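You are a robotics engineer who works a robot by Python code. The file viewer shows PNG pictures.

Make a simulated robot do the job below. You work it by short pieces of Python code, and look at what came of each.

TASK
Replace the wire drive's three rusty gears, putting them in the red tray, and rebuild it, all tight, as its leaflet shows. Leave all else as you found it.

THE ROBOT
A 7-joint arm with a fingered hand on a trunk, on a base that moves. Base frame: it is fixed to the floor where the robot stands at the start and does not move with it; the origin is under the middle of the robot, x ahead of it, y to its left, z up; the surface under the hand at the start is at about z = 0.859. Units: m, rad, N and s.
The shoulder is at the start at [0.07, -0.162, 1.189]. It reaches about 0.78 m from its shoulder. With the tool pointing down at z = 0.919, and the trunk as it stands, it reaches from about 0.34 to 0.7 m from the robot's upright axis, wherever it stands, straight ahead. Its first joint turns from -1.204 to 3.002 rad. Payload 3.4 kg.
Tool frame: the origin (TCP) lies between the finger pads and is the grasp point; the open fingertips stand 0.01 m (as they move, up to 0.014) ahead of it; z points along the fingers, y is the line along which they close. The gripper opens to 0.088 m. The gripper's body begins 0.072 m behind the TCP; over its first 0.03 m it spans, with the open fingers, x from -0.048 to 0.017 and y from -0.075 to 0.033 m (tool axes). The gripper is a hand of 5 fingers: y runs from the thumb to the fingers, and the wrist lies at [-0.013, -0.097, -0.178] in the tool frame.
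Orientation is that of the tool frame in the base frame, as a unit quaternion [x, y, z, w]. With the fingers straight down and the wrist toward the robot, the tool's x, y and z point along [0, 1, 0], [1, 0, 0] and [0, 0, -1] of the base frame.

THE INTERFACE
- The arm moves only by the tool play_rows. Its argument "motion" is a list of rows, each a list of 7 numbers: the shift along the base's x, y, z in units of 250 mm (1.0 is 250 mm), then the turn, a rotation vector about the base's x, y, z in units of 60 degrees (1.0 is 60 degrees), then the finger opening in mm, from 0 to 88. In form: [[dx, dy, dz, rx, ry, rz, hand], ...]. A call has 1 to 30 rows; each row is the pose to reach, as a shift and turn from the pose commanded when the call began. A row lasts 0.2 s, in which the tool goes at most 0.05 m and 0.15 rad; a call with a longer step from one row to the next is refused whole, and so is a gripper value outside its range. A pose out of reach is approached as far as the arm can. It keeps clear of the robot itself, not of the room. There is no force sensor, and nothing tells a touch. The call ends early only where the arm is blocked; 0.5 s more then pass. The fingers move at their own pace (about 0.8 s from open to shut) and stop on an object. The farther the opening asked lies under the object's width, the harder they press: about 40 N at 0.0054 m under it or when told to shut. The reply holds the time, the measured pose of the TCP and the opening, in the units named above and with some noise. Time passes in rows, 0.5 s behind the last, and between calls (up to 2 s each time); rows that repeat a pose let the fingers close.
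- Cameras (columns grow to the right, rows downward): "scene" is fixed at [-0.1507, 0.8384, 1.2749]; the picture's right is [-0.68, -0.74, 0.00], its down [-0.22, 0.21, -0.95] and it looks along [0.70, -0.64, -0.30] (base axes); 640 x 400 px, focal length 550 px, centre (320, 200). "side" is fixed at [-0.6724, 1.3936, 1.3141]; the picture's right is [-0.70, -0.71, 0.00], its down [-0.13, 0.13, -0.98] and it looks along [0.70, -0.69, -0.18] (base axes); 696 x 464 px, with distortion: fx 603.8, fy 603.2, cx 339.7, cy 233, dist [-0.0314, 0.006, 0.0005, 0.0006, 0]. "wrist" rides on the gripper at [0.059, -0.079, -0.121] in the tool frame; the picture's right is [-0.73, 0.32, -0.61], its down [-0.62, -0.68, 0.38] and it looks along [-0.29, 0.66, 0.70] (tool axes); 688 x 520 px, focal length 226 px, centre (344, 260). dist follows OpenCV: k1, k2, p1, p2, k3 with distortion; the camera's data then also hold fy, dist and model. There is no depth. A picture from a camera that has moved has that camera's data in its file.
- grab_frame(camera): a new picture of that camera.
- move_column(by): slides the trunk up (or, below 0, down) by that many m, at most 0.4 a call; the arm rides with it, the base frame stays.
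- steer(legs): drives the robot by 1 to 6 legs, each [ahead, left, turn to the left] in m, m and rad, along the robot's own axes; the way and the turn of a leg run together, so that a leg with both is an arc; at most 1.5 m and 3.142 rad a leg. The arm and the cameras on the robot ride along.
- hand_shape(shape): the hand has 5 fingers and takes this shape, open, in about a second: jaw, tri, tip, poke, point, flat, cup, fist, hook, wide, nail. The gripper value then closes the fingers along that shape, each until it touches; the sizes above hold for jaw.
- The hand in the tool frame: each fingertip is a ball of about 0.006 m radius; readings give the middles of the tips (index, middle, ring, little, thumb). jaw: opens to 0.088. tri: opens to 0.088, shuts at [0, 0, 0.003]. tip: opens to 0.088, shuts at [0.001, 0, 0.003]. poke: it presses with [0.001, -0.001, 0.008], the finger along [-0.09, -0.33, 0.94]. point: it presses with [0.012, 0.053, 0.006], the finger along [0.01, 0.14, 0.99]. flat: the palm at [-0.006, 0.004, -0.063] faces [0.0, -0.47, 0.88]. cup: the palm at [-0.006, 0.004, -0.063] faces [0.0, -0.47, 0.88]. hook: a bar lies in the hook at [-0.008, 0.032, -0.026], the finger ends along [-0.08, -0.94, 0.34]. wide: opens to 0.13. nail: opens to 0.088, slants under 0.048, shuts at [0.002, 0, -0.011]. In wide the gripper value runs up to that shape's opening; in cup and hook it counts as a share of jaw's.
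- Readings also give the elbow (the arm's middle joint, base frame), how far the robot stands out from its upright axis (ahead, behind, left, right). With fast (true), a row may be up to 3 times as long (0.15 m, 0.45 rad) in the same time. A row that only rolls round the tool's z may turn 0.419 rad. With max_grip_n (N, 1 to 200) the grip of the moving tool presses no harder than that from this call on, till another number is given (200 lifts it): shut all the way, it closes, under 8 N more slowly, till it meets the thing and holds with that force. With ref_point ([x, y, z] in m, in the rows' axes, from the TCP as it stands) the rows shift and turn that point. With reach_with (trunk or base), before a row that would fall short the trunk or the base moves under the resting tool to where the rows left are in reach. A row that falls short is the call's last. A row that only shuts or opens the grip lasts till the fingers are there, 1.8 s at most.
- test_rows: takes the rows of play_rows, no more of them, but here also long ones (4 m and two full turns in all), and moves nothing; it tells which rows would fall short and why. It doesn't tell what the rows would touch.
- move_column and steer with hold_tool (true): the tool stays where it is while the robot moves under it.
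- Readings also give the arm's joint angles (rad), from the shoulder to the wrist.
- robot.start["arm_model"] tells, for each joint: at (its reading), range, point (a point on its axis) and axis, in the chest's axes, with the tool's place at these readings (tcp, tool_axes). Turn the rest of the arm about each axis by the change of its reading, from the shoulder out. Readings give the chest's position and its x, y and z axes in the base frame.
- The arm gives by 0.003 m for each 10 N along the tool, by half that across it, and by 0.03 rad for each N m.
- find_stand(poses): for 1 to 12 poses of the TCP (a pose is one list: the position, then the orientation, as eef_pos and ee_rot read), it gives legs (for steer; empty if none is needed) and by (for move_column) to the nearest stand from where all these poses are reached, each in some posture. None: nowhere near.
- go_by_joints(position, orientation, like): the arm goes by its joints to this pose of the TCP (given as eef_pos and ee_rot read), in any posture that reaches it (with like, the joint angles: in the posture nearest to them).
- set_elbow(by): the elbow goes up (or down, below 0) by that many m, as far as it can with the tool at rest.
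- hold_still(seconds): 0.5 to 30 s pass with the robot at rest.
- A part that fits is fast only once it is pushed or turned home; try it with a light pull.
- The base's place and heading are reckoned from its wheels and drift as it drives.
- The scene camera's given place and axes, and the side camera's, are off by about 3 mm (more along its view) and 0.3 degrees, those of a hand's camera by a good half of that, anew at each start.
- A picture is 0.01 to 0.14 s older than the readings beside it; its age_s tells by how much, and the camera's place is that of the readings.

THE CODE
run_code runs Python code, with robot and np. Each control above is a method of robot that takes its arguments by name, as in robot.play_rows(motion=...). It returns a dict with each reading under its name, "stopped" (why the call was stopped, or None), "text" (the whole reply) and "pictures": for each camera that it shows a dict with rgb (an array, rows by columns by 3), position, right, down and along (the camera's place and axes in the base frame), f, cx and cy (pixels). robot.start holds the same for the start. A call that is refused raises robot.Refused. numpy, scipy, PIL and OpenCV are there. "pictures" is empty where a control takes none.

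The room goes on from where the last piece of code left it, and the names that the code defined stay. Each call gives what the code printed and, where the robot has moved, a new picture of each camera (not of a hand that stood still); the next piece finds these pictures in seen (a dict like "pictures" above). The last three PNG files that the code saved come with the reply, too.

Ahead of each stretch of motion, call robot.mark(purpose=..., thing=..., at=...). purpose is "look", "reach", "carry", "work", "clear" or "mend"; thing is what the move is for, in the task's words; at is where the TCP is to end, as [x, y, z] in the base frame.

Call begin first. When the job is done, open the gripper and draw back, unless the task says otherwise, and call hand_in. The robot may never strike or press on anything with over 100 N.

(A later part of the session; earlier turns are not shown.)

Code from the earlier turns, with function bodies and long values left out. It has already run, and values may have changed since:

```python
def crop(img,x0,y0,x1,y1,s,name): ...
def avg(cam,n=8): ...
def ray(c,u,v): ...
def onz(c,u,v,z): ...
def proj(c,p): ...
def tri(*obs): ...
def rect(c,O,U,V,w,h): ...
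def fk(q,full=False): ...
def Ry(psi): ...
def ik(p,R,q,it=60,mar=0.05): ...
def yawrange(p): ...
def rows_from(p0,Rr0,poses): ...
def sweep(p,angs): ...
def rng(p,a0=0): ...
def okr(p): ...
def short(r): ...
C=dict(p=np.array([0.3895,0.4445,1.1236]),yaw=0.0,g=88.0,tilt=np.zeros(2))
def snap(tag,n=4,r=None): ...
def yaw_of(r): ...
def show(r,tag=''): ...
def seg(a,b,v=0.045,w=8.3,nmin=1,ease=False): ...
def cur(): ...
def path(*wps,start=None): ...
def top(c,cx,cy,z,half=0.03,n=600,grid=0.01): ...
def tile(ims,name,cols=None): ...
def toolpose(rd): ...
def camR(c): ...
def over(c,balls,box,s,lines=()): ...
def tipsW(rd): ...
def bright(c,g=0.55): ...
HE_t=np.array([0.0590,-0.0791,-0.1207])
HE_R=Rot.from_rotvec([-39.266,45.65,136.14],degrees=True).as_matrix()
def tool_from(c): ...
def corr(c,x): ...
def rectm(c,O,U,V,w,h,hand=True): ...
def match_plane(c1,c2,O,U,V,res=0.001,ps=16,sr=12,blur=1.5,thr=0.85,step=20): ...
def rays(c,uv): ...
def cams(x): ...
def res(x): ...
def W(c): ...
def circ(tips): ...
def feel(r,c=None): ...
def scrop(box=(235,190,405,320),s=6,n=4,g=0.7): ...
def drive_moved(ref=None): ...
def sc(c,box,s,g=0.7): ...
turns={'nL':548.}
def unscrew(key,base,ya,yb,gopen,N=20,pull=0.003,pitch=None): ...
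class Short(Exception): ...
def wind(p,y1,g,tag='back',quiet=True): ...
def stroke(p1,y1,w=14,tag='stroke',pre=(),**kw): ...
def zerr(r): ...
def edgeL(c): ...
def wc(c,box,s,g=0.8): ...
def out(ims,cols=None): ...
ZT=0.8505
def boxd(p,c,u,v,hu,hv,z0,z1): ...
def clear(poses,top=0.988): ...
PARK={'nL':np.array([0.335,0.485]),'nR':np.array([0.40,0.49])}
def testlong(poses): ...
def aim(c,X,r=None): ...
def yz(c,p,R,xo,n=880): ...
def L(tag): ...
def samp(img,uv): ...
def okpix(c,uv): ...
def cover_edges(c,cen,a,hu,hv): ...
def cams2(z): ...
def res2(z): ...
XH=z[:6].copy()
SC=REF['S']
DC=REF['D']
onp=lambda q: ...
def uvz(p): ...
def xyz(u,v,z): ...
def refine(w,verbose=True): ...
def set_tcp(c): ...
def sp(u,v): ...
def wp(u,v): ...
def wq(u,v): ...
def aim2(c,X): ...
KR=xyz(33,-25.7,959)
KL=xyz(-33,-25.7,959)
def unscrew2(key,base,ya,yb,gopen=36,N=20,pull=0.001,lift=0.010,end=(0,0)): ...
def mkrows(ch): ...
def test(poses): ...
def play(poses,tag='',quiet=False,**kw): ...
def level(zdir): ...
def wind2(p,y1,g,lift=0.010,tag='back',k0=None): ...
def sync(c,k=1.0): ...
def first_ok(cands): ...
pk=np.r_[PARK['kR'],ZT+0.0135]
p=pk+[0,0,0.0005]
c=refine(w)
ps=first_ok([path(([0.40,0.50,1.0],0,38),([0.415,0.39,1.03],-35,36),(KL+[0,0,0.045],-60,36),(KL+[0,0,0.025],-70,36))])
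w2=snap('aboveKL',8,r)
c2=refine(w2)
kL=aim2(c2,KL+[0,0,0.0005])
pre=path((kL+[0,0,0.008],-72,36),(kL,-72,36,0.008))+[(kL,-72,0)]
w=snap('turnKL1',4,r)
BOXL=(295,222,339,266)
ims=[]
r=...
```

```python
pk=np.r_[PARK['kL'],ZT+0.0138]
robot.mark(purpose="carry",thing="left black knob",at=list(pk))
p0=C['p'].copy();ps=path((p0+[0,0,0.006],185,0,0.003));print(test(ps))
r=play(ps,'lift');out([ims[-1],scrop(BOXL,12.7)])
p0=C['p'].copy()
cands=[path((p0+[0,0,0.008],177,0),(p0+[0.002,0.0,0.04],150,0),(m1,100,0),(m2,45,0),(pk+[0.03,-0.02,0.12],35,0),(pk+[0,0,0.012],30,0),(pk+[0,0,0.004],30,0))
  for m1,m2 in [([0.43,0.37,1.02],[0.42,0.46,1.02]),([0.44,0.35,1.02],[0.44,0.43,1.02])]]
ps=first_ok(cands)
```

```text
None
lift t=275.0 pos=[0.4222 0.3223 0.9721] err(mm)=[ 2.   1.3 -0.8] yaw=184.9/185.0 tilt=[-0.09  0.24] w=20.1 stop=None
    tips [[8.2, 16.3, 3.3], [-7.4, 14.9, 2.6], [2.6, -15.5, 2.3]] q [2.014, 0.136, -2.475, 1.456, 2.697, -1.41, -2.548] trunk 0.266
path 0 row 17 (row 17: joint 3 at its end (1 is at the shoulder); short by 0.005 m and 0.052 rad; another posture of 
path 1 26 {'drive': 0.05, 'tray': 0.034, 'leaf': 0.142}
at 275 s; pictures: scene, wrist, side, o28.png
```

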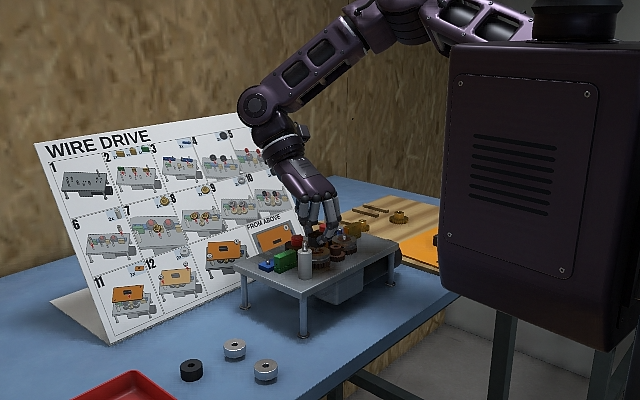

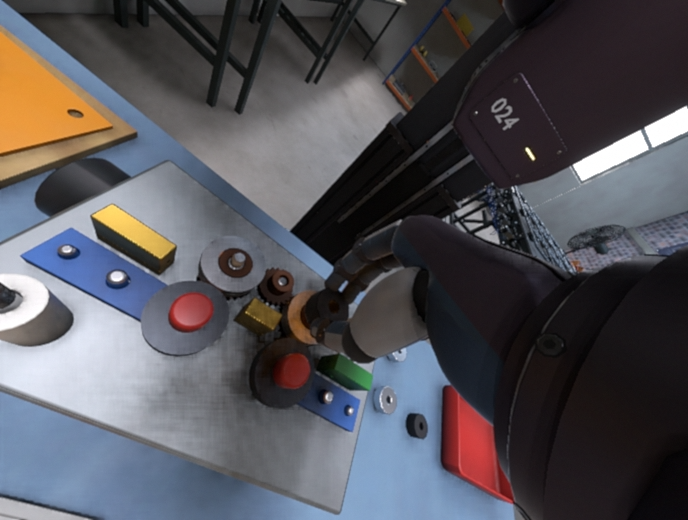

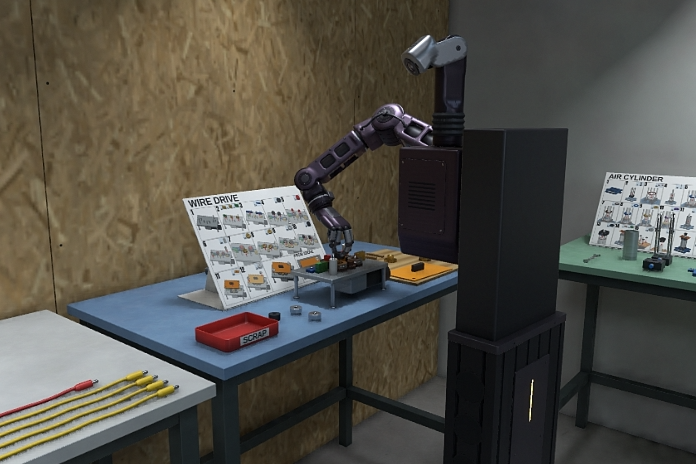

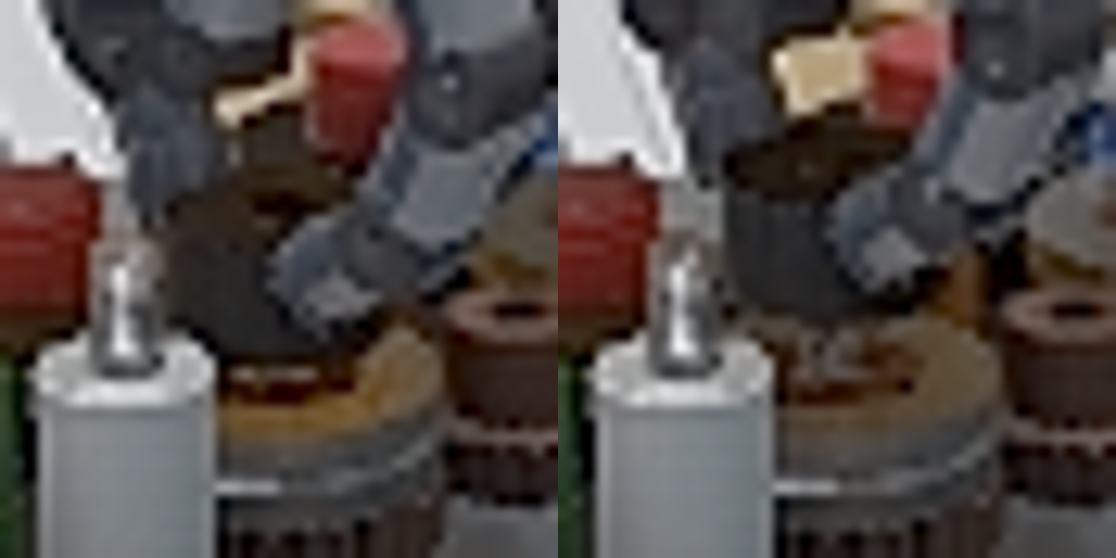

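```python
r=play(ps,'carry');w=snap('parkKL',4,r);c=refine(w)
dz=(ZT+0.0140)-0.5*(c['tcp'][2]+r['eef_pos'][2]);p=C['p']+[0,0,dz];print(dz)
r=play(path((p,30,0,0.002)),'set')
robot.mark(purpose="clear",thing="left black knob",at=list(p+[0,0,0.06]))
r=play([(p,30,40)]+path((p+[0,0,0.055],24,46,0.03),start=(p,30,40)),'up');w=snap('parkedKL',4,r);c=refine(w);CKL=c
out([top(c,0.335,0.553,0.8645)])
def toolcam(w):
    c=corr(dict(w,position=HE_t,right=HE_R[:,0],down=HE_R[:,1],along=HE_R[:,2]),XH);return bright(c,0.5)
I3=np.eye(3)
ims=[yz(toolcam(L(t_)),np.zeros(3),I3,0.007,600) for t_ in('start2','A','B','downKR','turnL1','gripH')]
out(ims,3)
```

```text
carry t=281.2 pos=[0.336  0.5552 0.8681] err(mm)=[ 1.   2.2 -0.2] yaw=29.8/30.0 tilt=[ 0.14 -0.21] w=18.9 stop=None
    tips [[8.1, 13.9, 2.7], [-9.2, 15.9, 3.3], [0.2, -15.4, 2.1]] q [1.353, -0.061, -1.927, 1.977, 0.574, -1.408, 1.724] trunk 0.266
   refine 35 [-0.1 -0.8 -0.6] [-1.5 -0.3 -0.3] tcp [0.3366 0.554  0.869 ] cmd err [1.6 1.  0.7]
-0.00405511080876908
set t=282.1 pos=[0.336  0.5529 0.8669] err(mm)=[ 1.  -0.1  2.7] yaw=29.8/30.0 tilt=[ 0.08 -0.31] w=19.1 stop=None
    tips [[8.1, 13.9, 2.7], [-9.2, 15.9, 3.3], [0.2, -15.4, 2.1]] q [1.347, -0.061, -1.934, 1.977, 0.565, -1.408, 1.726] trunk 0.266
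up t=284.2 pos=[0.336  0.5535 0.9193] err(mm)=[1.  0.5 0.1] yaw=23.7/24.0 tilt=[ 0.07 -0.32] w=44.9 stop=None
    tips [[7.0, 29.8, 2.5], [-6.4, 29.7, 2.7], [0.5, -28.7, 2.5]] q [1.606, -0.133, -1.939, 2.047, 0.785, -1.412, 1.95] trunk 0.266
   refine 41 [ 0.9 -0.1  0.1] [-0.2 -0.  -0.7] tcp [0.3359 0.5516 0.9196] cmd err [ 0.9 -1.4  0.3]
at 284 s; pictures: scene, wrist, side, o29.png, o30.png
```

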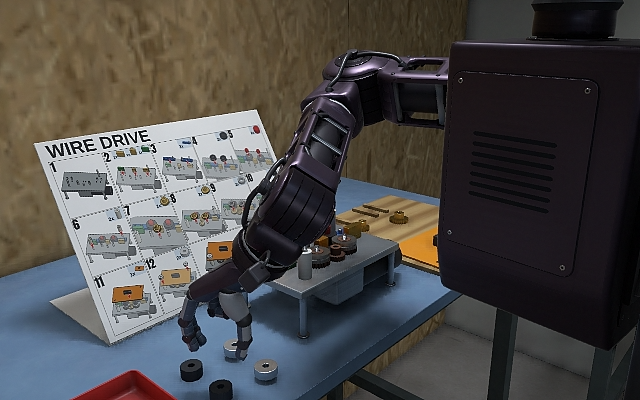

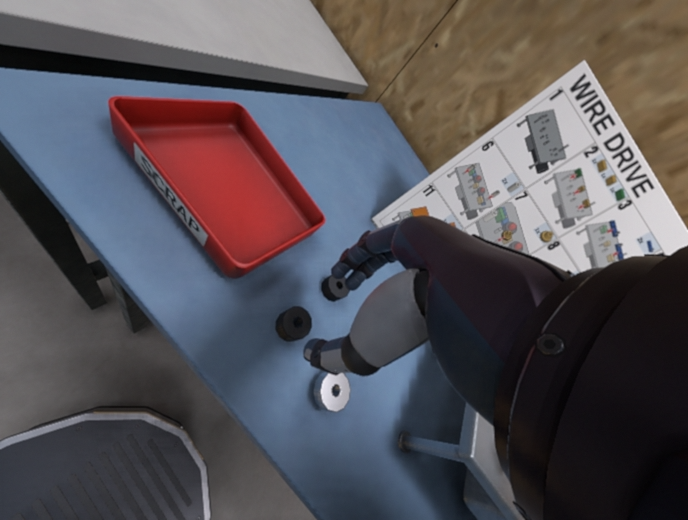

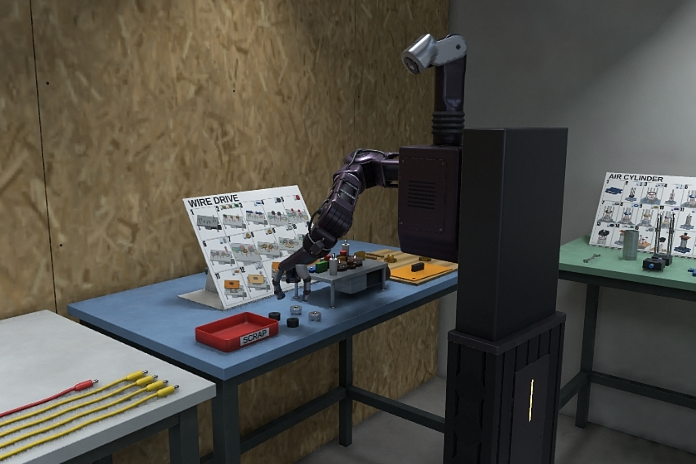

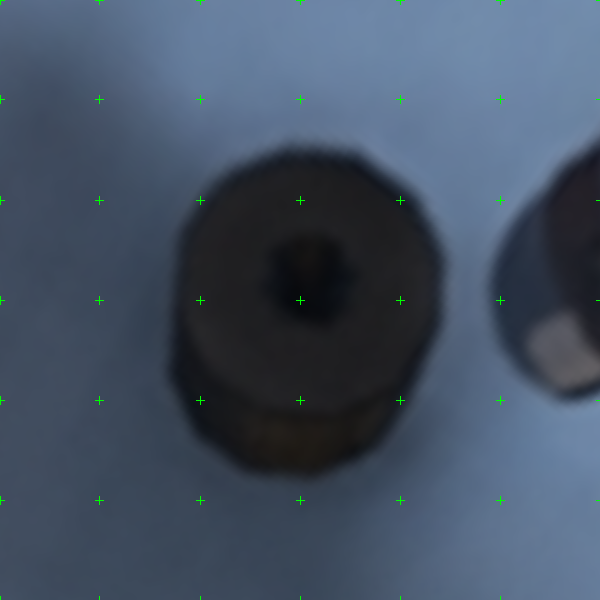

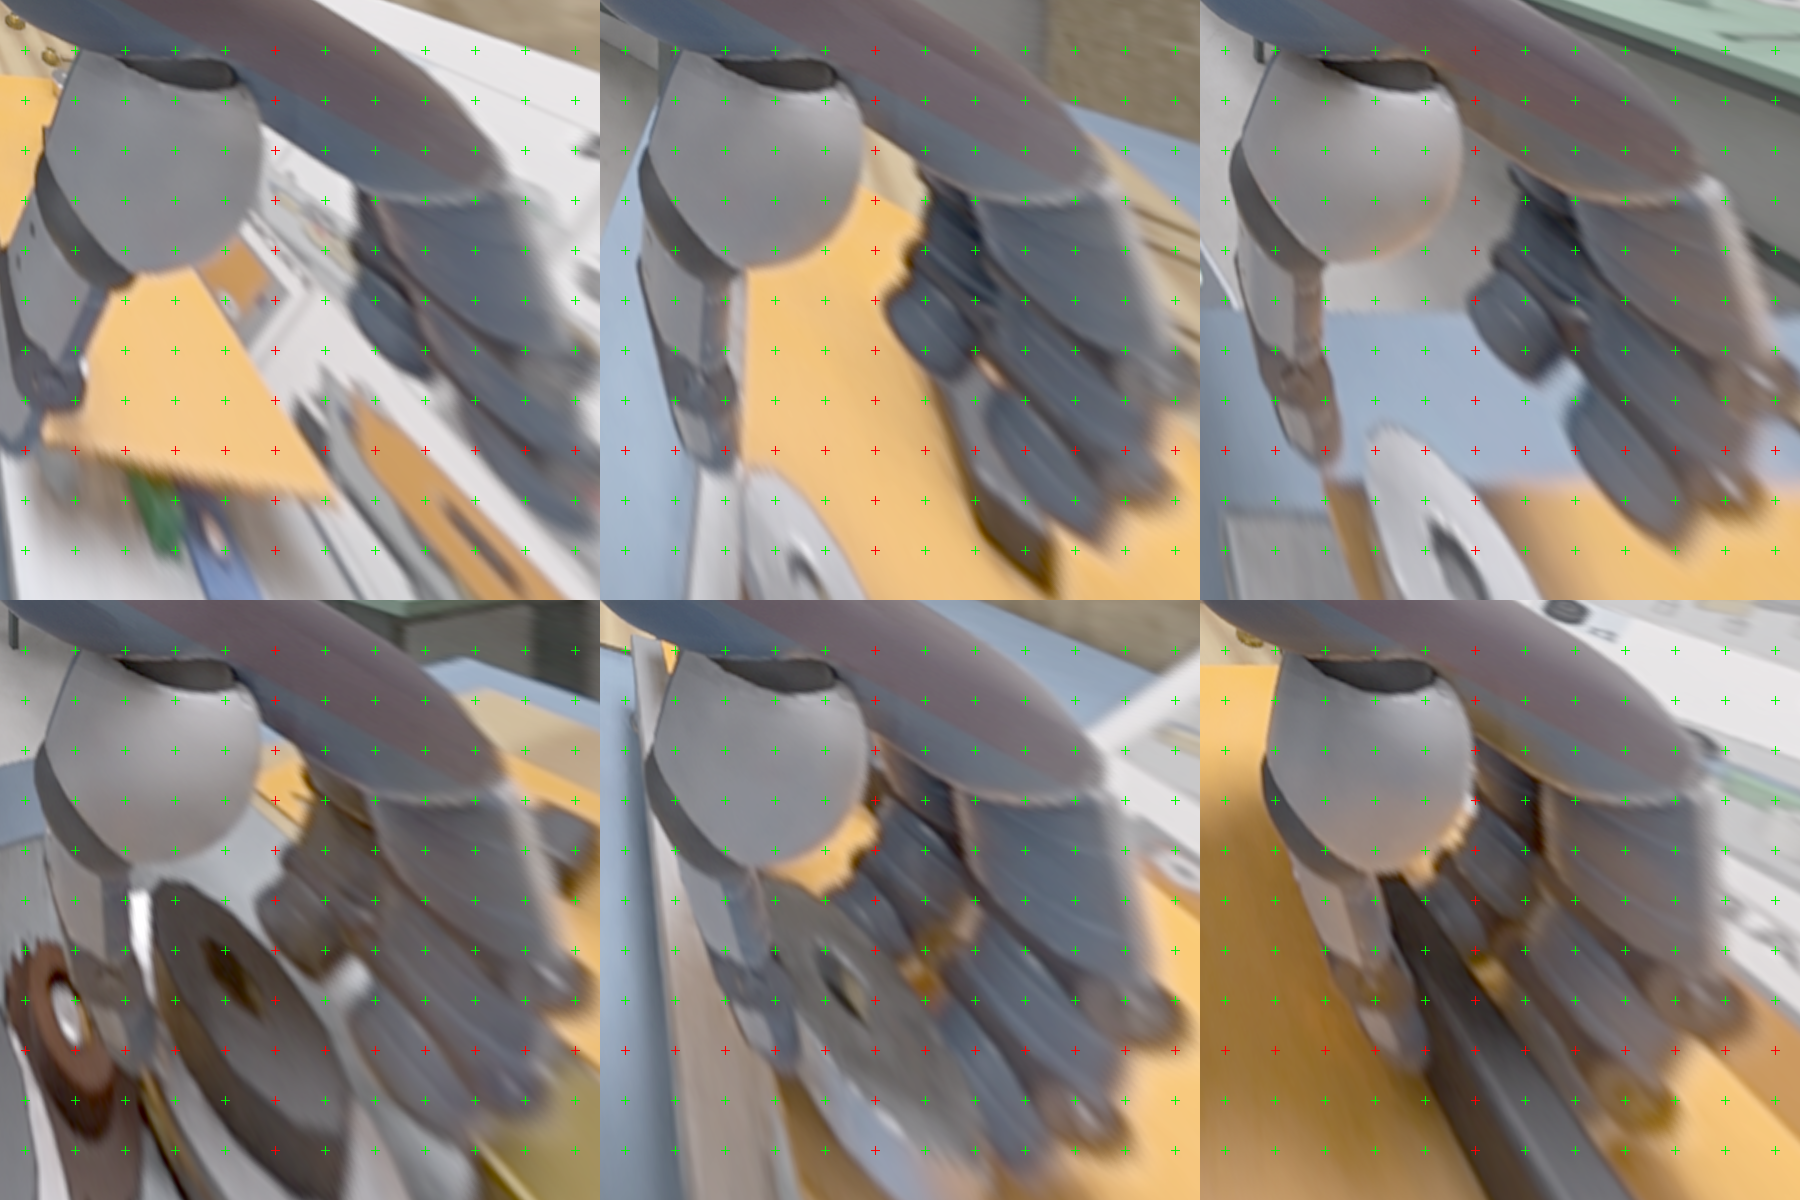

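```python
PARK['kL']=np.array([0.337,0.552])
Sn=bright(dict(SC,rgb=avg('scene',12)['rgb']),0.6)
print(L('parkedKL')['read']['fingertips'])
out([yz(Sn,CKL['tcp'],CKL['Rt'],0.007),yz(Sn,CKL['tcp'],CKL['Rt'],0.0)])
```

```text
[[0.007, 0.0298, 0.0025], [-0.0064, 0.0297, 0.0027], [-0.0205, -0.0062, -0.0462], [-0.0301, -0.0066, -0.0525], [0.0005, -0.0287, 0.0025]]
at 284 s; pictures: o31.png
```

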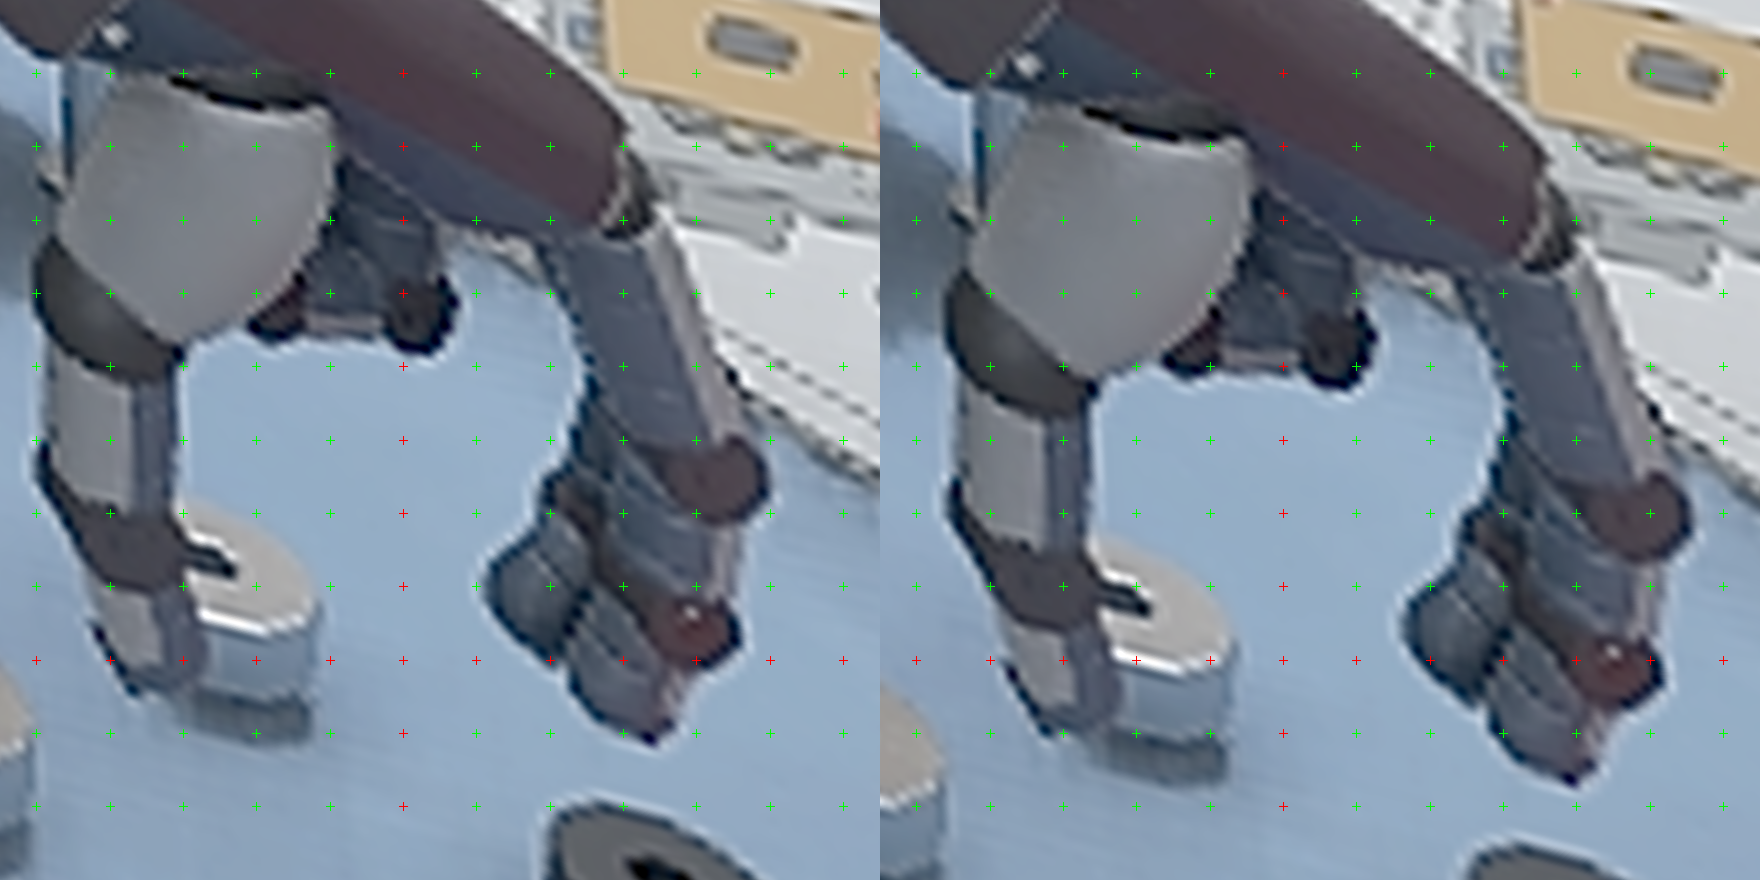

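```python
def caps(a,shape):
    t=(a-14)/15.5;s=(a-19)/10;segs=[]
    for x_ in([7,-7] if shape=='tri' else [0.5]):
        xs=[x_,x_,x_,x_] if shape=='tri' else [0.5,2,4,8]
        P_=[(xs[0],a,3),(xs[1],25+11.5*t,-6-2*t),(xs[2],36+5*t,-26-2*t),(xs[3],28,-68)];R_=[5.8,6.3,7,8]
        segs+=[(P_[i],P_[i+1],R_[i],R_[i+1]) for i in range(3)]
    P_=[(0,-a,2.5),(0,-26-9*s,-13),(0,-34-3*s,-42)];R_=[6.2,7.3,9]
    segs+=[(P_[i],P_[i+1],R_[i],R_[i+1]) for i in range(2)]
    segs+=[((-22,12,-27),(-34,8,-29),7,7)]
    pts=[];rr=[]
    for p,q,r0,r1 in segs:
        k=np.linspace(0,1,10)[:,None];pts.append(np.array(p)*(1-k)+np.array(q)*k);rr.append(r0*(1-k[:,0])+r1*k[:,0])
    return np.vstack(pts),np.concatenate(rr)
def cyl(u,v,r,z1): return lambda P:sd2(np.hypot(P[:,0]-u,P[:,1]-v)-r,P[:,2]-z1)
def sd2(a,b): return np.hypot(np.maximum(a,0),np.maximum(b,0))+np.minimum(np.maximum(a,b),0)
def box(u0,u1,v0,v1,z1): return lambda P:sd2(sd2(np.maximum(u0-P[:,0],P[:,0]-u1),np.maximum(v0-P[:,1],P[:,1]-v1)),P[:,2]-z1)
OBS=dict(prL=cyl(-33,15.6,20,946),prR=cyl(33,15.6,20,946),capL=cyl(-33,15.6,9,958),capR=cyl(33,15.6,9,958),gC=box(-10.7,10.7,-10.5,0.4,950),gR=box(62,102,-10.4,0.4,950),gL=box(-102,-62,-10.4,0.4,950),
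 spL=cyl(-80,-45,10,966.5),stL=cyl(-80,-45,4,980),spR=cyl(80,45,10,966.5),stR=cyl(80,45,4,980),shL=cyl(-33,-25.7,4,955),shR=cyl(33,-25.7,4,955),
 pin=cyl(0,-35.6,8,945),rollL=cyl(-33,-25.7,20.3,946),rollR=cyl(33,-25.7,20.3,946),hubL=cyl(-33,-25.7,9,946),hubR=cyl(33,-25.7,9,946))
def clr(u,v,z,psi,a,shape,skip=(),off=(0,0)):
    P_,rr=caps(a,shape);th=np.radians(psi+84.23);ey=np.array([np.cos(th),np.sin(th)]);ex=np.array([-np.sin(th),np.cos(th)])
    Q=np.c_[np.outer(P_[:,0]+off[0],ex)+np.outer(P_[:,1]+off[1],ey)+[u,v],z-P_[:,2]]
    d={k:float((f(Q)-rr).min()) for k,f in OBS.items() if k not in skip};k=min(d,key=d.get);return round(d[k],1),k
def scan(name,u,v,z,a,skip):
    for sh in('tri','tip'):
        r_=[(psi,*clr(u,v,z,psi,a,sh,skip)) for psi in range(-110,235,5)]
        print(name,sh,' '.join(f'{p}:{d}' for p,d,k in r_ if d>-0.8))
scan('rollR',33,-25.7,945,28.5,('rollR','hubR','shR'))
scan('rollL',-33,-25.7,945,28.5,('rollL','hubL','shL','rollR'))
scan('gearR',33,-25.7,945,17.5,('rollL','rollR','hubR','shR'))
scan('gearL',-33,-25.7,945,17.5,('rollL','rollR','hubL','shL'))
scan('pinion',0,-35.6,944,17,('rollL','rollR','hubL','hubR','pin'))
```

```text
rollR tri -100:-0.2 -95:1.5
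rollR tip -100:-0.2 -95:1.5 -35:-0.2 80:1.3 85:1.0 140:-0.6 145:0.6
rollL tri 
rollL tip -80:-0.6 -75:0.5 45:-0.7 225:-0.2 230:-0.0
gearR tri -110:-0.3 -105:1.0 -100:2.7 -95:4.5 -90:3.6 -85:2.4 -80:0.5 -60:0.4 -55:1.5 -50:-0.1 145:-0.6 150:0.9 155:-0.1 215:-0.5 220:0.9 225:1.8 230:0.4
gearR tip -110:-0.3 -105:1.0 -100:2.7 -95:4.5 -90:3.6 -85:2.4 -80:1.5 -75:0.9 -70:0.6 -65:-0.5 -55:-0.2 -50:1.1 -45:2.6 -40:2.6 -35:0.7 75:1.1 80:3.4 85:2.2 90:0.6 95:-0.7 125:-0.1 130:1.3 135:3.0 140:4.5 145:2.9 150:1.3 155:-0.1 215:-0.5 220:0.9 225:1.8 230:0.4
gearL tri 60:-0.6 65:1.2 70:0.9 75:-0.4 90:-0.1 95:0.4 120:-0.7 140:-0.1 145:1.3 150:1.3 155:-0.1 215:-0.5 220:0.9 225:-0.2
gearL tip -90:-0.5 -85:0.8 -80:2.5 -75:2.6 -70:0.3 -35:-0.3 40:0.9 45:2.9 50:1.9 55:0.5 60:-0.6 70:-0.1 75:0.6 80:0.5 85:0.8 90:1.3 95:2.1 100:0.7 120:-0.6 140:0.0 145:1.3 150:1.3 155:-0.1 215:-0.5 220:0.9 225:2.4 230:2.7
pinion tri -110:0.2 -105:-0.5 -100:-0.7 110:-0.7 115:-0.7 120:-0.1 125:1.0 130:2.4 135:4.1 140:4.3 145:2.5 150:1.0 155:-0.3 215:-0.6 220:0.5 225:2.0 230:3.7
pinion tip -110:0.2 -105:-0.5 -100:-0.7 -95:-0.3 -90:0.4 -55:0.3 -50:2.8 -45:4.8 -40:2.5 -35:0.1 40:0.9 45:3.1 50:3.8 55:1.2 90:-0.4 95:2.0 100:1.0 105:-0.1 110:-0.7 115:-0.7 120:-0.1 125:1.0 130:2.4 135:4.1 140:4.3 145:2.5 150:1.0 155:-0.3 215:-0.6 220:0.5 225:2.0 230:3.7
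at 284 s; pictures: none, as the robot has not moved
```

```python
RR=xyz(33,-25.7,945);RL=xyz(-33,-25.7,945)
robot.mark(purpose="reach",thing="right drive roll",at=list(RR))
ps=first_ok([path(([0.37,0.51,1.0],5,46),([0.41,0.38,1.03],-40,44),(RR+[0,0.01,0.06],-82,43),(RR+[0,0,0.028],-94,43))])
print(test(ps+[(RR,-94,43)]))
r=play(ps,'above rollR');w2=snap('aboveRR',8,r);c2=refine(w2)
out([top(c2,RR[0],RR[1],0.946,0.04,800),top(c2,RL[0],RL[1],0.946,0.04,800)])
```

```text
path 0 17 {'drive': 0.008, 'tray': 0.233, 'leaf': 0.14}
None
above rollR t=288.2 pos=[0.4289 0.2561 0.9739] err(mm)=[1.4 0.7 0.9] yaw=-94.4/-94.0 tilt=[-0.24 -0.33] w=43.9 stop=None
    tips [[7.2, 28.0, 3.5], [-6.6, 27.8, 3.1], [0.5, -28.7, 2.5]] q [2.154, 0.157, -2.475, 1.901, 1.909, -1.354, 2.971] trunk 0.266
   refine 0 [0. 0. 0.] [0. 0. 0.] tcp [0.4297 0.2568 0.9748] cmd err [2.1 1.4 1.8]
at 288 s; pictures: scene, wrist, side, o32.png
```

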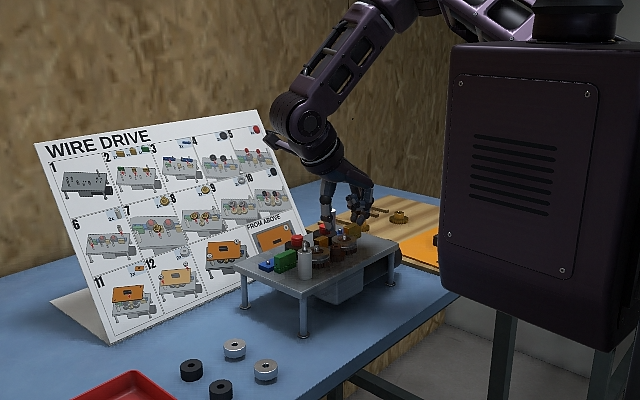

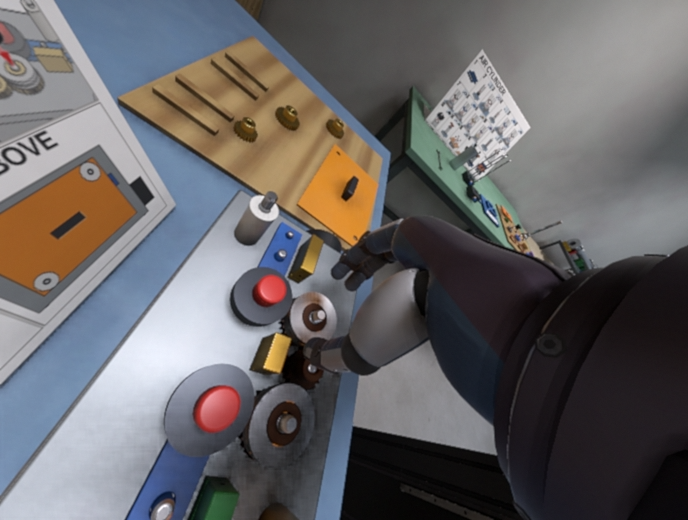

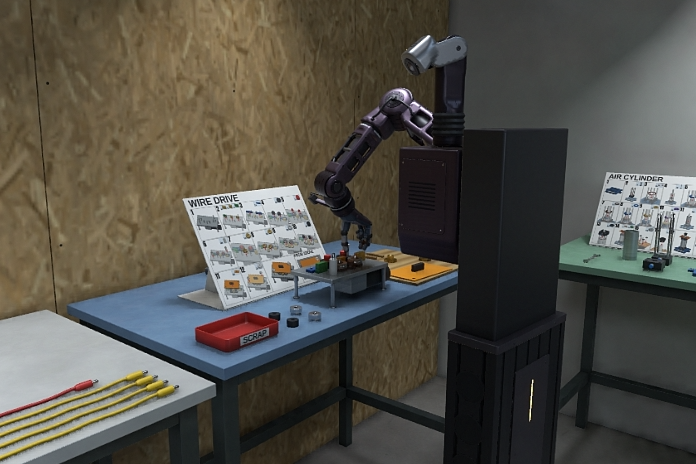

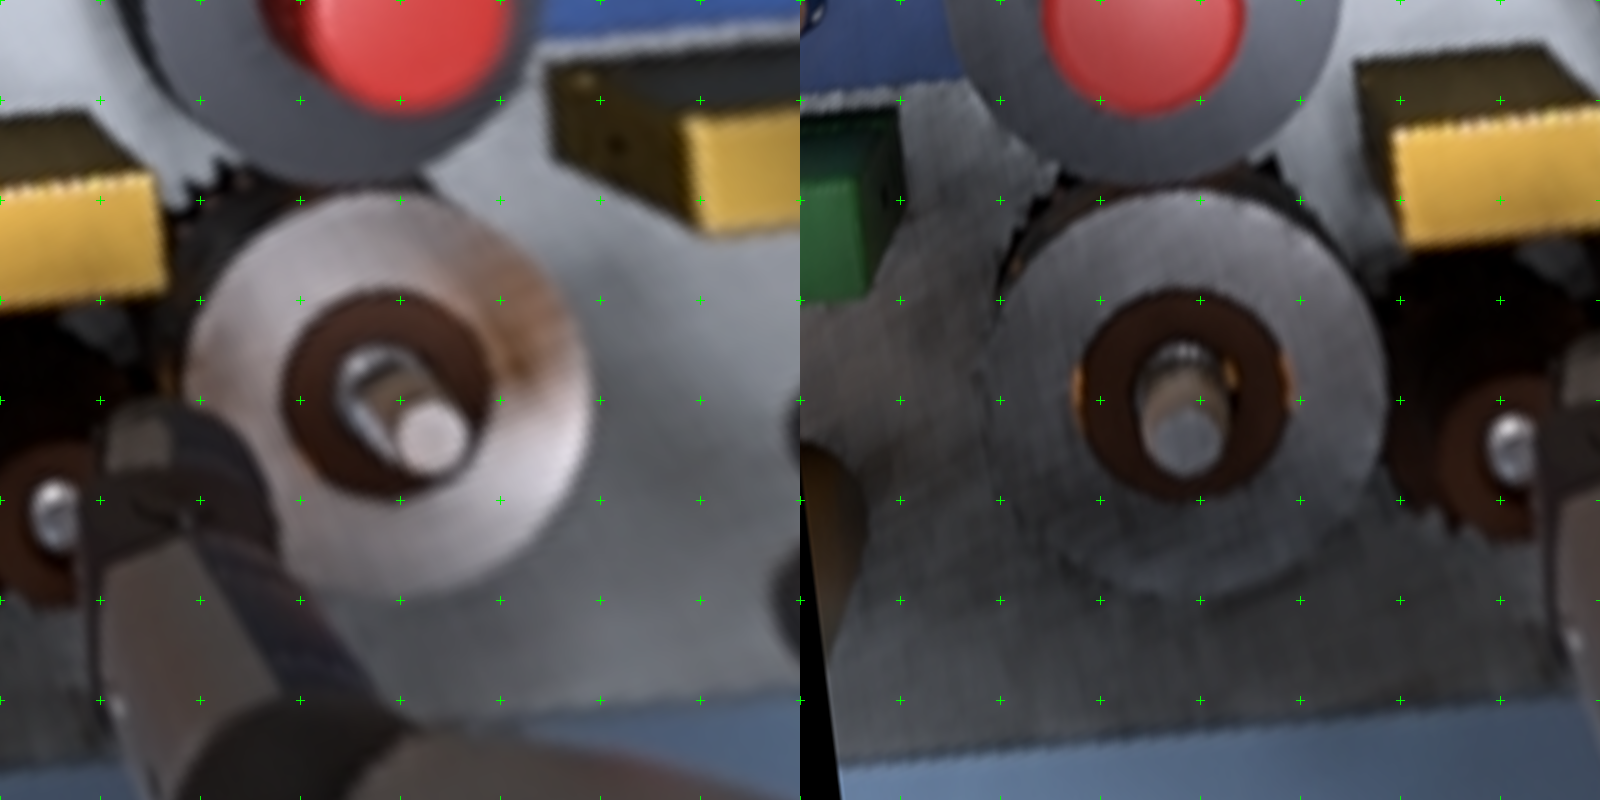

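```python
def shift(c,dx,dy,dz=0):
    """the known things appear displaced by (dx,dy,dz) mm in this picture: correct the camera"""
    c=dict(c);d=np.array([dx,dy,dz])/1000;c['position']=c['position']-d;c['tcp']=c['tcp']-d;return c
c2=shift(c2,0.6,1.3,0.4)
p=aim2(c2,RR);print(p)
r=play(path((p+[0,0,0.012],-94,43,0.016),(p,-94,43,0.004)),'down');w=snap('downRR',6,r);c=refine(w)
out([over(bright(c,0.7),[],(260,240,400,380),5),scrop((305,200,375,270),10)])
```

```text
[0.426  0.2553 0.9436]
down t=289.8 pos=[0.4264 0.256  0.9438] err(mm)=[0.4 0.7 0.2] yaw=-94.4/-94.0 tilt=[-0.24 -0.33] w=43.9 stop=None
    tips [[7.2, 28.0, 3.5], [-6.6, 27.8, 3.1], [0.5, -28.7, 2.5]] q [2.1, 0.113, -2.527, 1.897, 1.88, -1.279, 3.014] trunk 0.266
   refine 0 [0. 0. 0.] [0. 0. 0.] tcp [0.4257 0.2565 0.9444] cmd err [-0.3  1.2  0.7]
at 290 s; pictures: scene, wrist, side, o33.png
```

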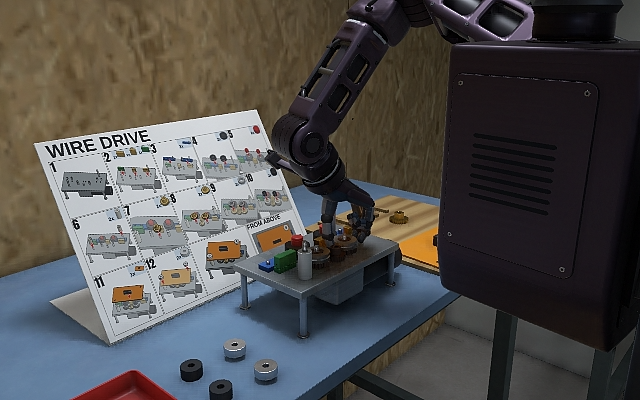

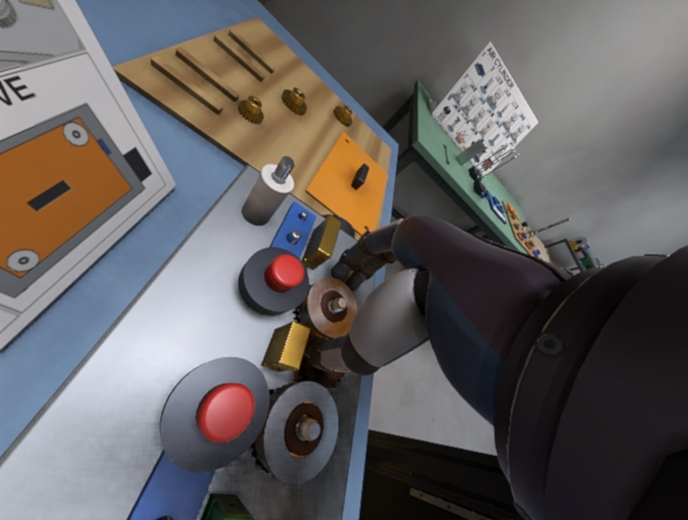

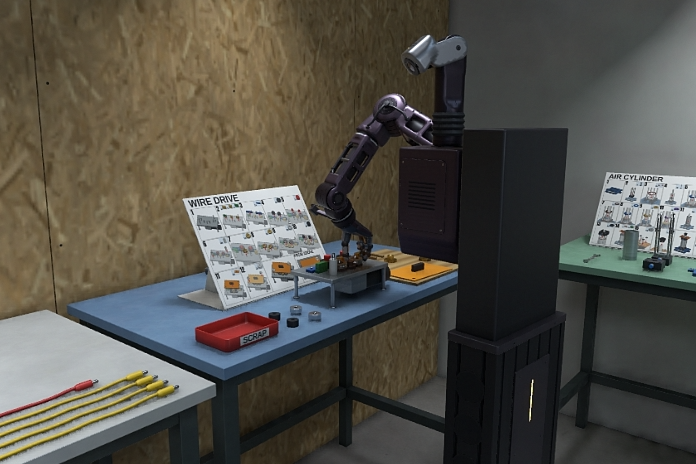

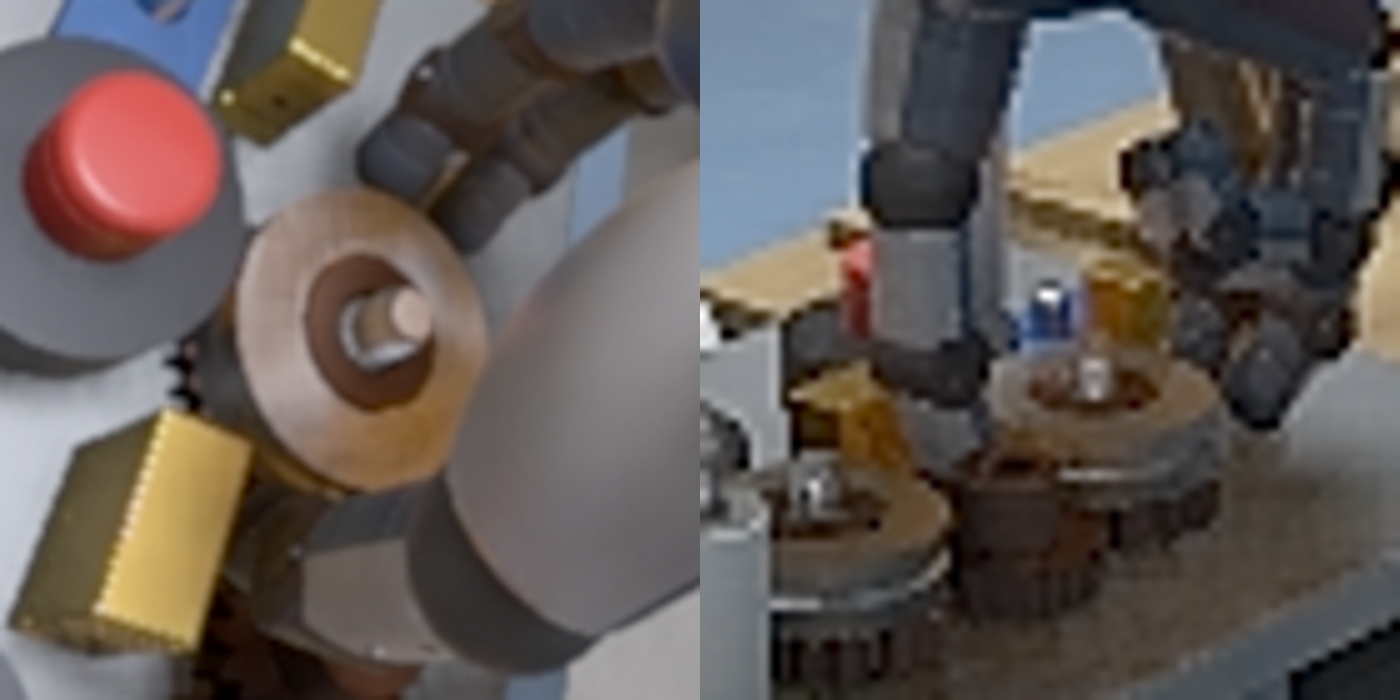

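```python
robot.mark(purpose="carry",thing="right drive roll",at=[0.465,0.56,0.862])
p=C['p'].copy()
r=play([(p,-94,0)],'grip',max_grip_n=18);feel(r);w=snap('gripRR',4,r)
q=p+[0.0005,0,0]
r=play(path((q+[0,0,0.006],-94,0,0.002),(q+[0,0,0.014],-94,0,0.004)),'lift');feel(r);w2=snap('liftRR',4,r);drive_moved()
out([over(bright(W(w),0.7),[],(260,240,400,380),4),over(bright(W(w2),0.7),[],(260,240,400,380),4),scrop((305,200,375,270),8)])
```

```text
grip t=290.7 pos=[0.4263 0.2561 0.9438] err(mm)=[0.3 0.8 0.2] yaw=-94.4/-94.0 tilt=[-0.24 -0.33] w=34.4 stop=None
    tips [[7.5, 23.1, 3.2], [-7.4, 22.4, 3.5], [-0.4, -23.9, 2.4]] q [2.1, 0.115, -2.527, 1.897, 1.88, -1.279, 3.014] trunk 0.266
   felt centre tool(mm) [1.12 0.01] dia 35.9 world [0.4274 0.256  0.9408]
lift t=292.4 pos=[0.4273 0.2564 0.9588] err(mm)=[0.8 1.1 1.2] yaw=-94.4/-94.0 tilt=[-0.24 -0.33] w=30.3 stop=None
    tips [[7.8, 22.2, 3.0], [-7.4, 22.4, 3.5], [-0.4, -23.9, 2.4]] q [2.131, 0.127, -2.512, 1.902, 1.899, -1.302, 2.991] trunk 0.266
   felt centre tool(mm) [-0.1  -0.17] dia 35.5 world [0.4272 0.2566 0.9558]
   drive shift px [(0.01, 0.04, 0.96), (0.05, -0.01, 0.93), (0.03, 0.02, 0.71), (-0.07, 0.07, 0.97)]
at 292 s; pictures: scene, wrist, side, o34.png
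```

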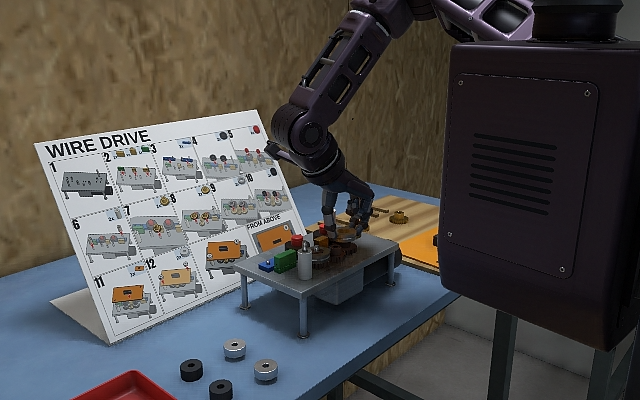

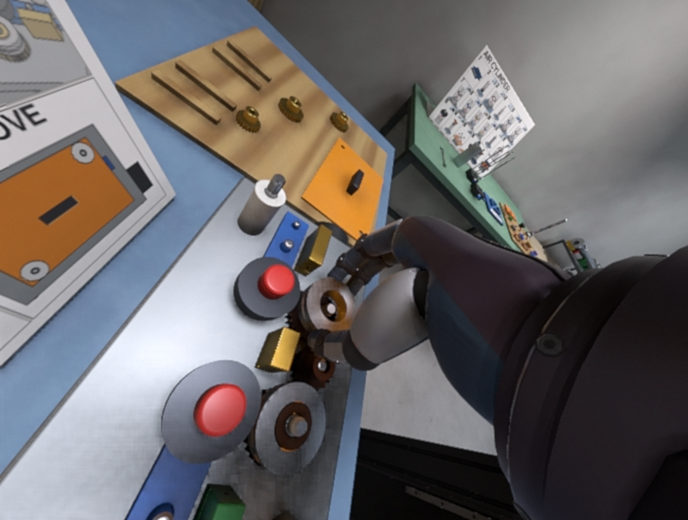

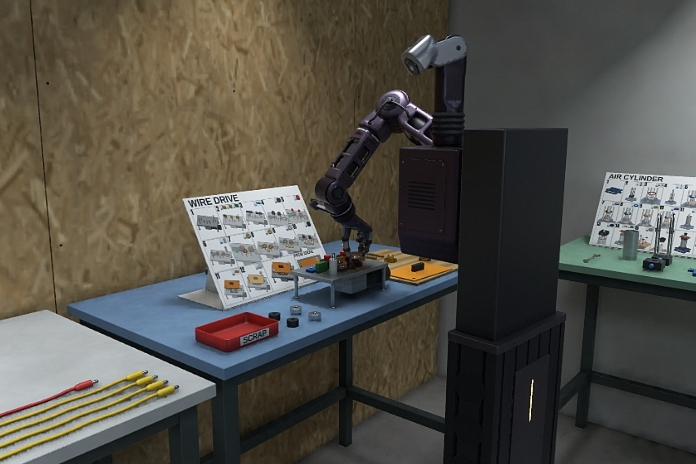

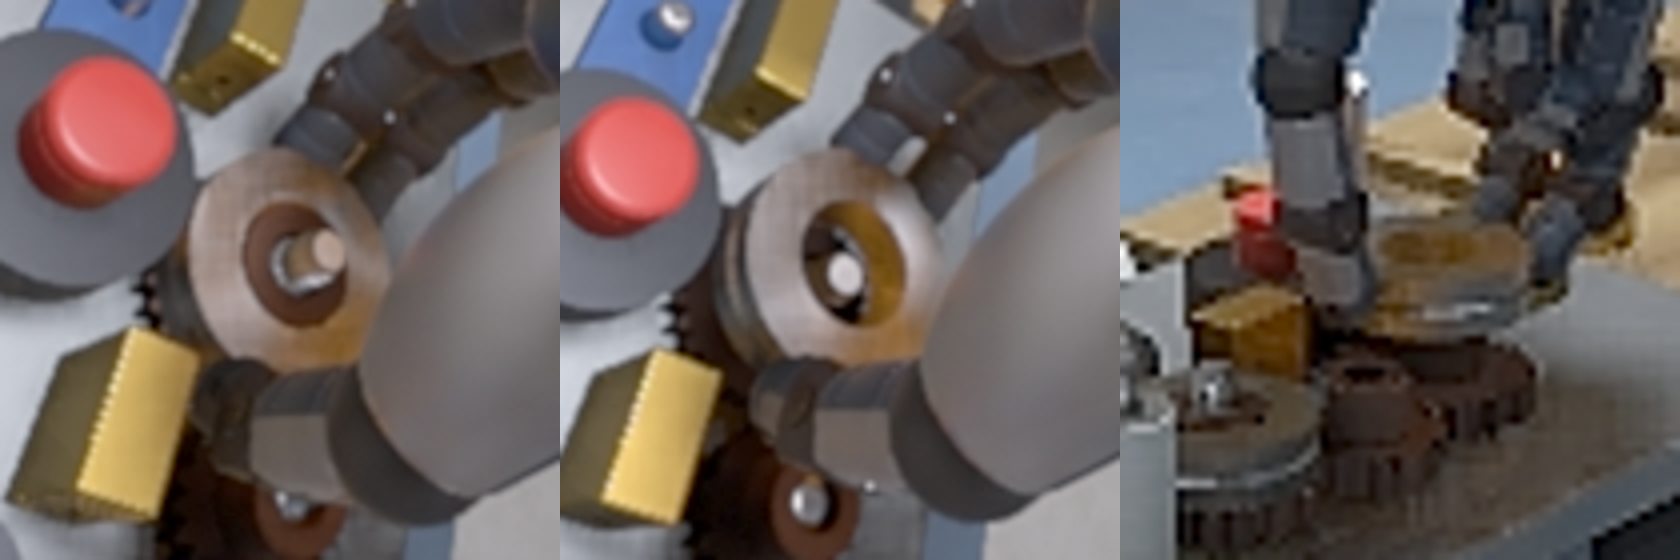

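```python
PARK['rR']=np.array([0.467,0.56]);PARK['rL']=np.array([0.472,0.495])
pk=np.r_[PARK['rR'],0.8620];p0=C['p'].copy()
ps=first_ok([path((p0+[0,0,0.02],-92,0,0.012),(p0+[0.0,0.01,0.06],-78,0),([0.43,0.40,1.025],-30,0),([0.445,0.52,0.99],5,0),(pk+[-0.004,0,0.06],yy,0),(pk+[0,0,0.014],yy+3,0),(pk+[0,0,0.005],yy+3,0)) for yy in(18,28)])
r=play(ps,'carry');w=snap('parkRR',4,r);c=refine(w)
out([over(bright(c,0.7),[],(260,240,400,380),5),scrop((110,290,250,400),5)])
```

```text
path 0 20 {'drive': 0.054, 'tray': 0.058, 'leaf': 0.026}
carry t=296.8 pos=[0.4666 0.5603 0.8662] err(mm)=[-0.4  0.3 -0.8] yaw=20.7/21.0 tilt=[ 0.31 -0.35] w=0.0 stop=None
    tips [[6.6, 1.9, 3.1], [-8.5, -2.4, 1.2], [-0.3, 5.7, -0.1]] q [1.295, -0.033, -1.756, 1.529, 0.651, -1.229, 1.424] trunk 0.266
   refine 12 [ 0.3 -0.5 -0.6] [-0.3 -0.2 -0.1] tcp [0.4676 0.5604 0.8672] cmd err [0.6 0.4 0.2]
at 297 s; pictures: scene, wrist, side, o35.png
```

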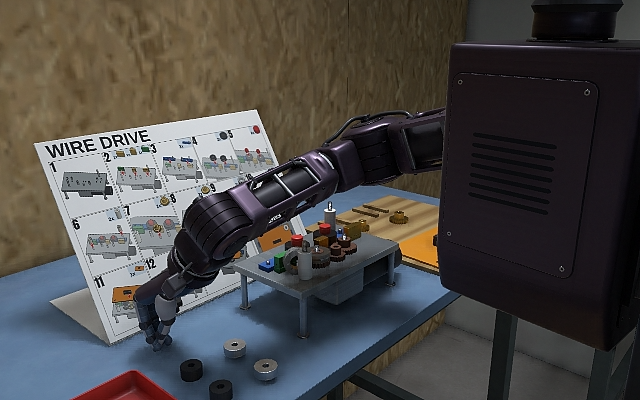

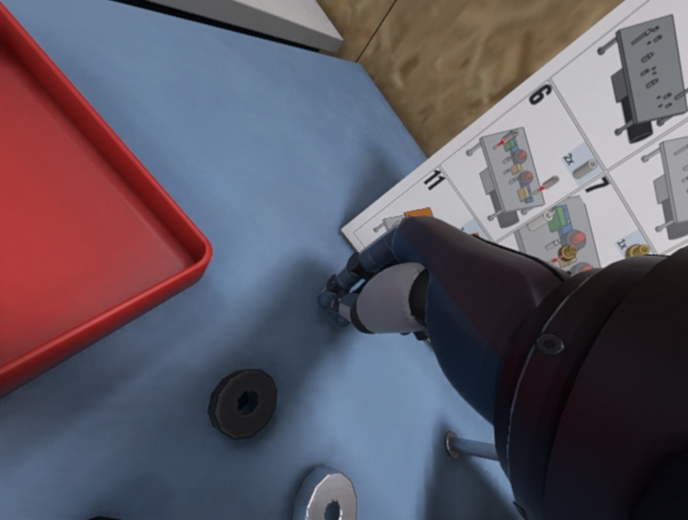

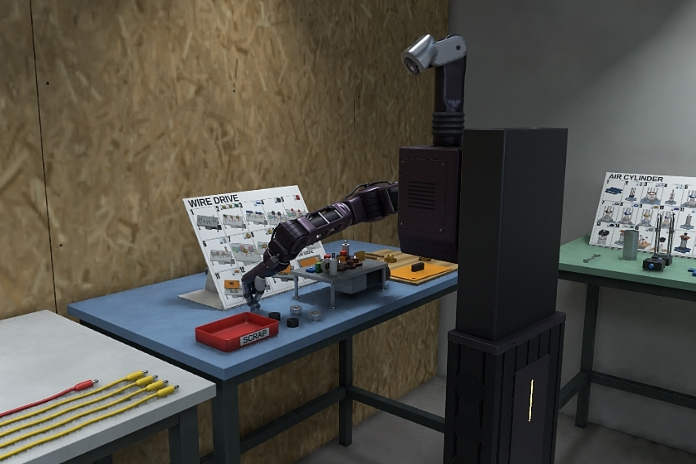

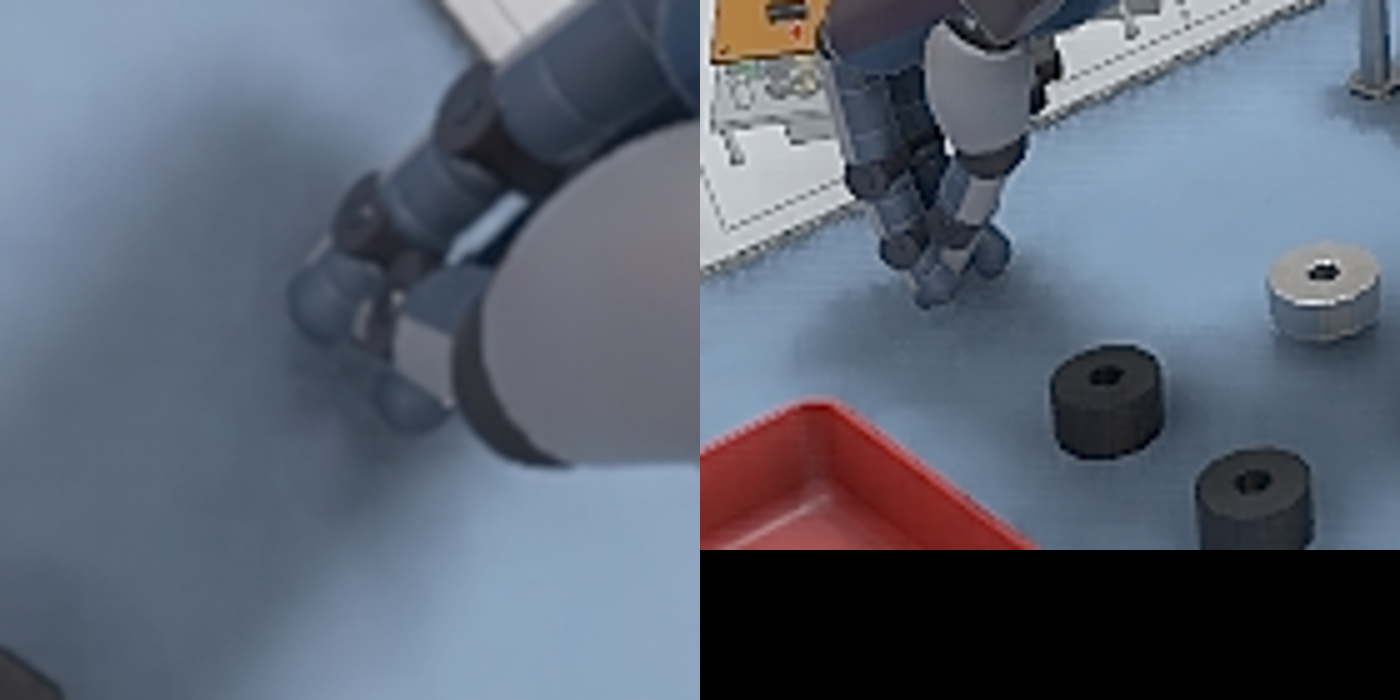

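```python
S6=dict(SC,rgb=avg('scene',12)['rgb']);D6=dict(DC,rgb=avg('side',12)['rgb']);drive_moved()
out(sc(S6,(250,205,370,295),14,0.6));out(sc(D6,(295,235,385,290),16,0.6))
```

```text
drive shift px [(0.01, 0.04, 0.94), (-0.01, 0.27, 0.87), (0.08, 0.01, 0.83), (-0.05, 0.05, 0.97)]
at 297 s; pictures: o36.png, o37.png
```

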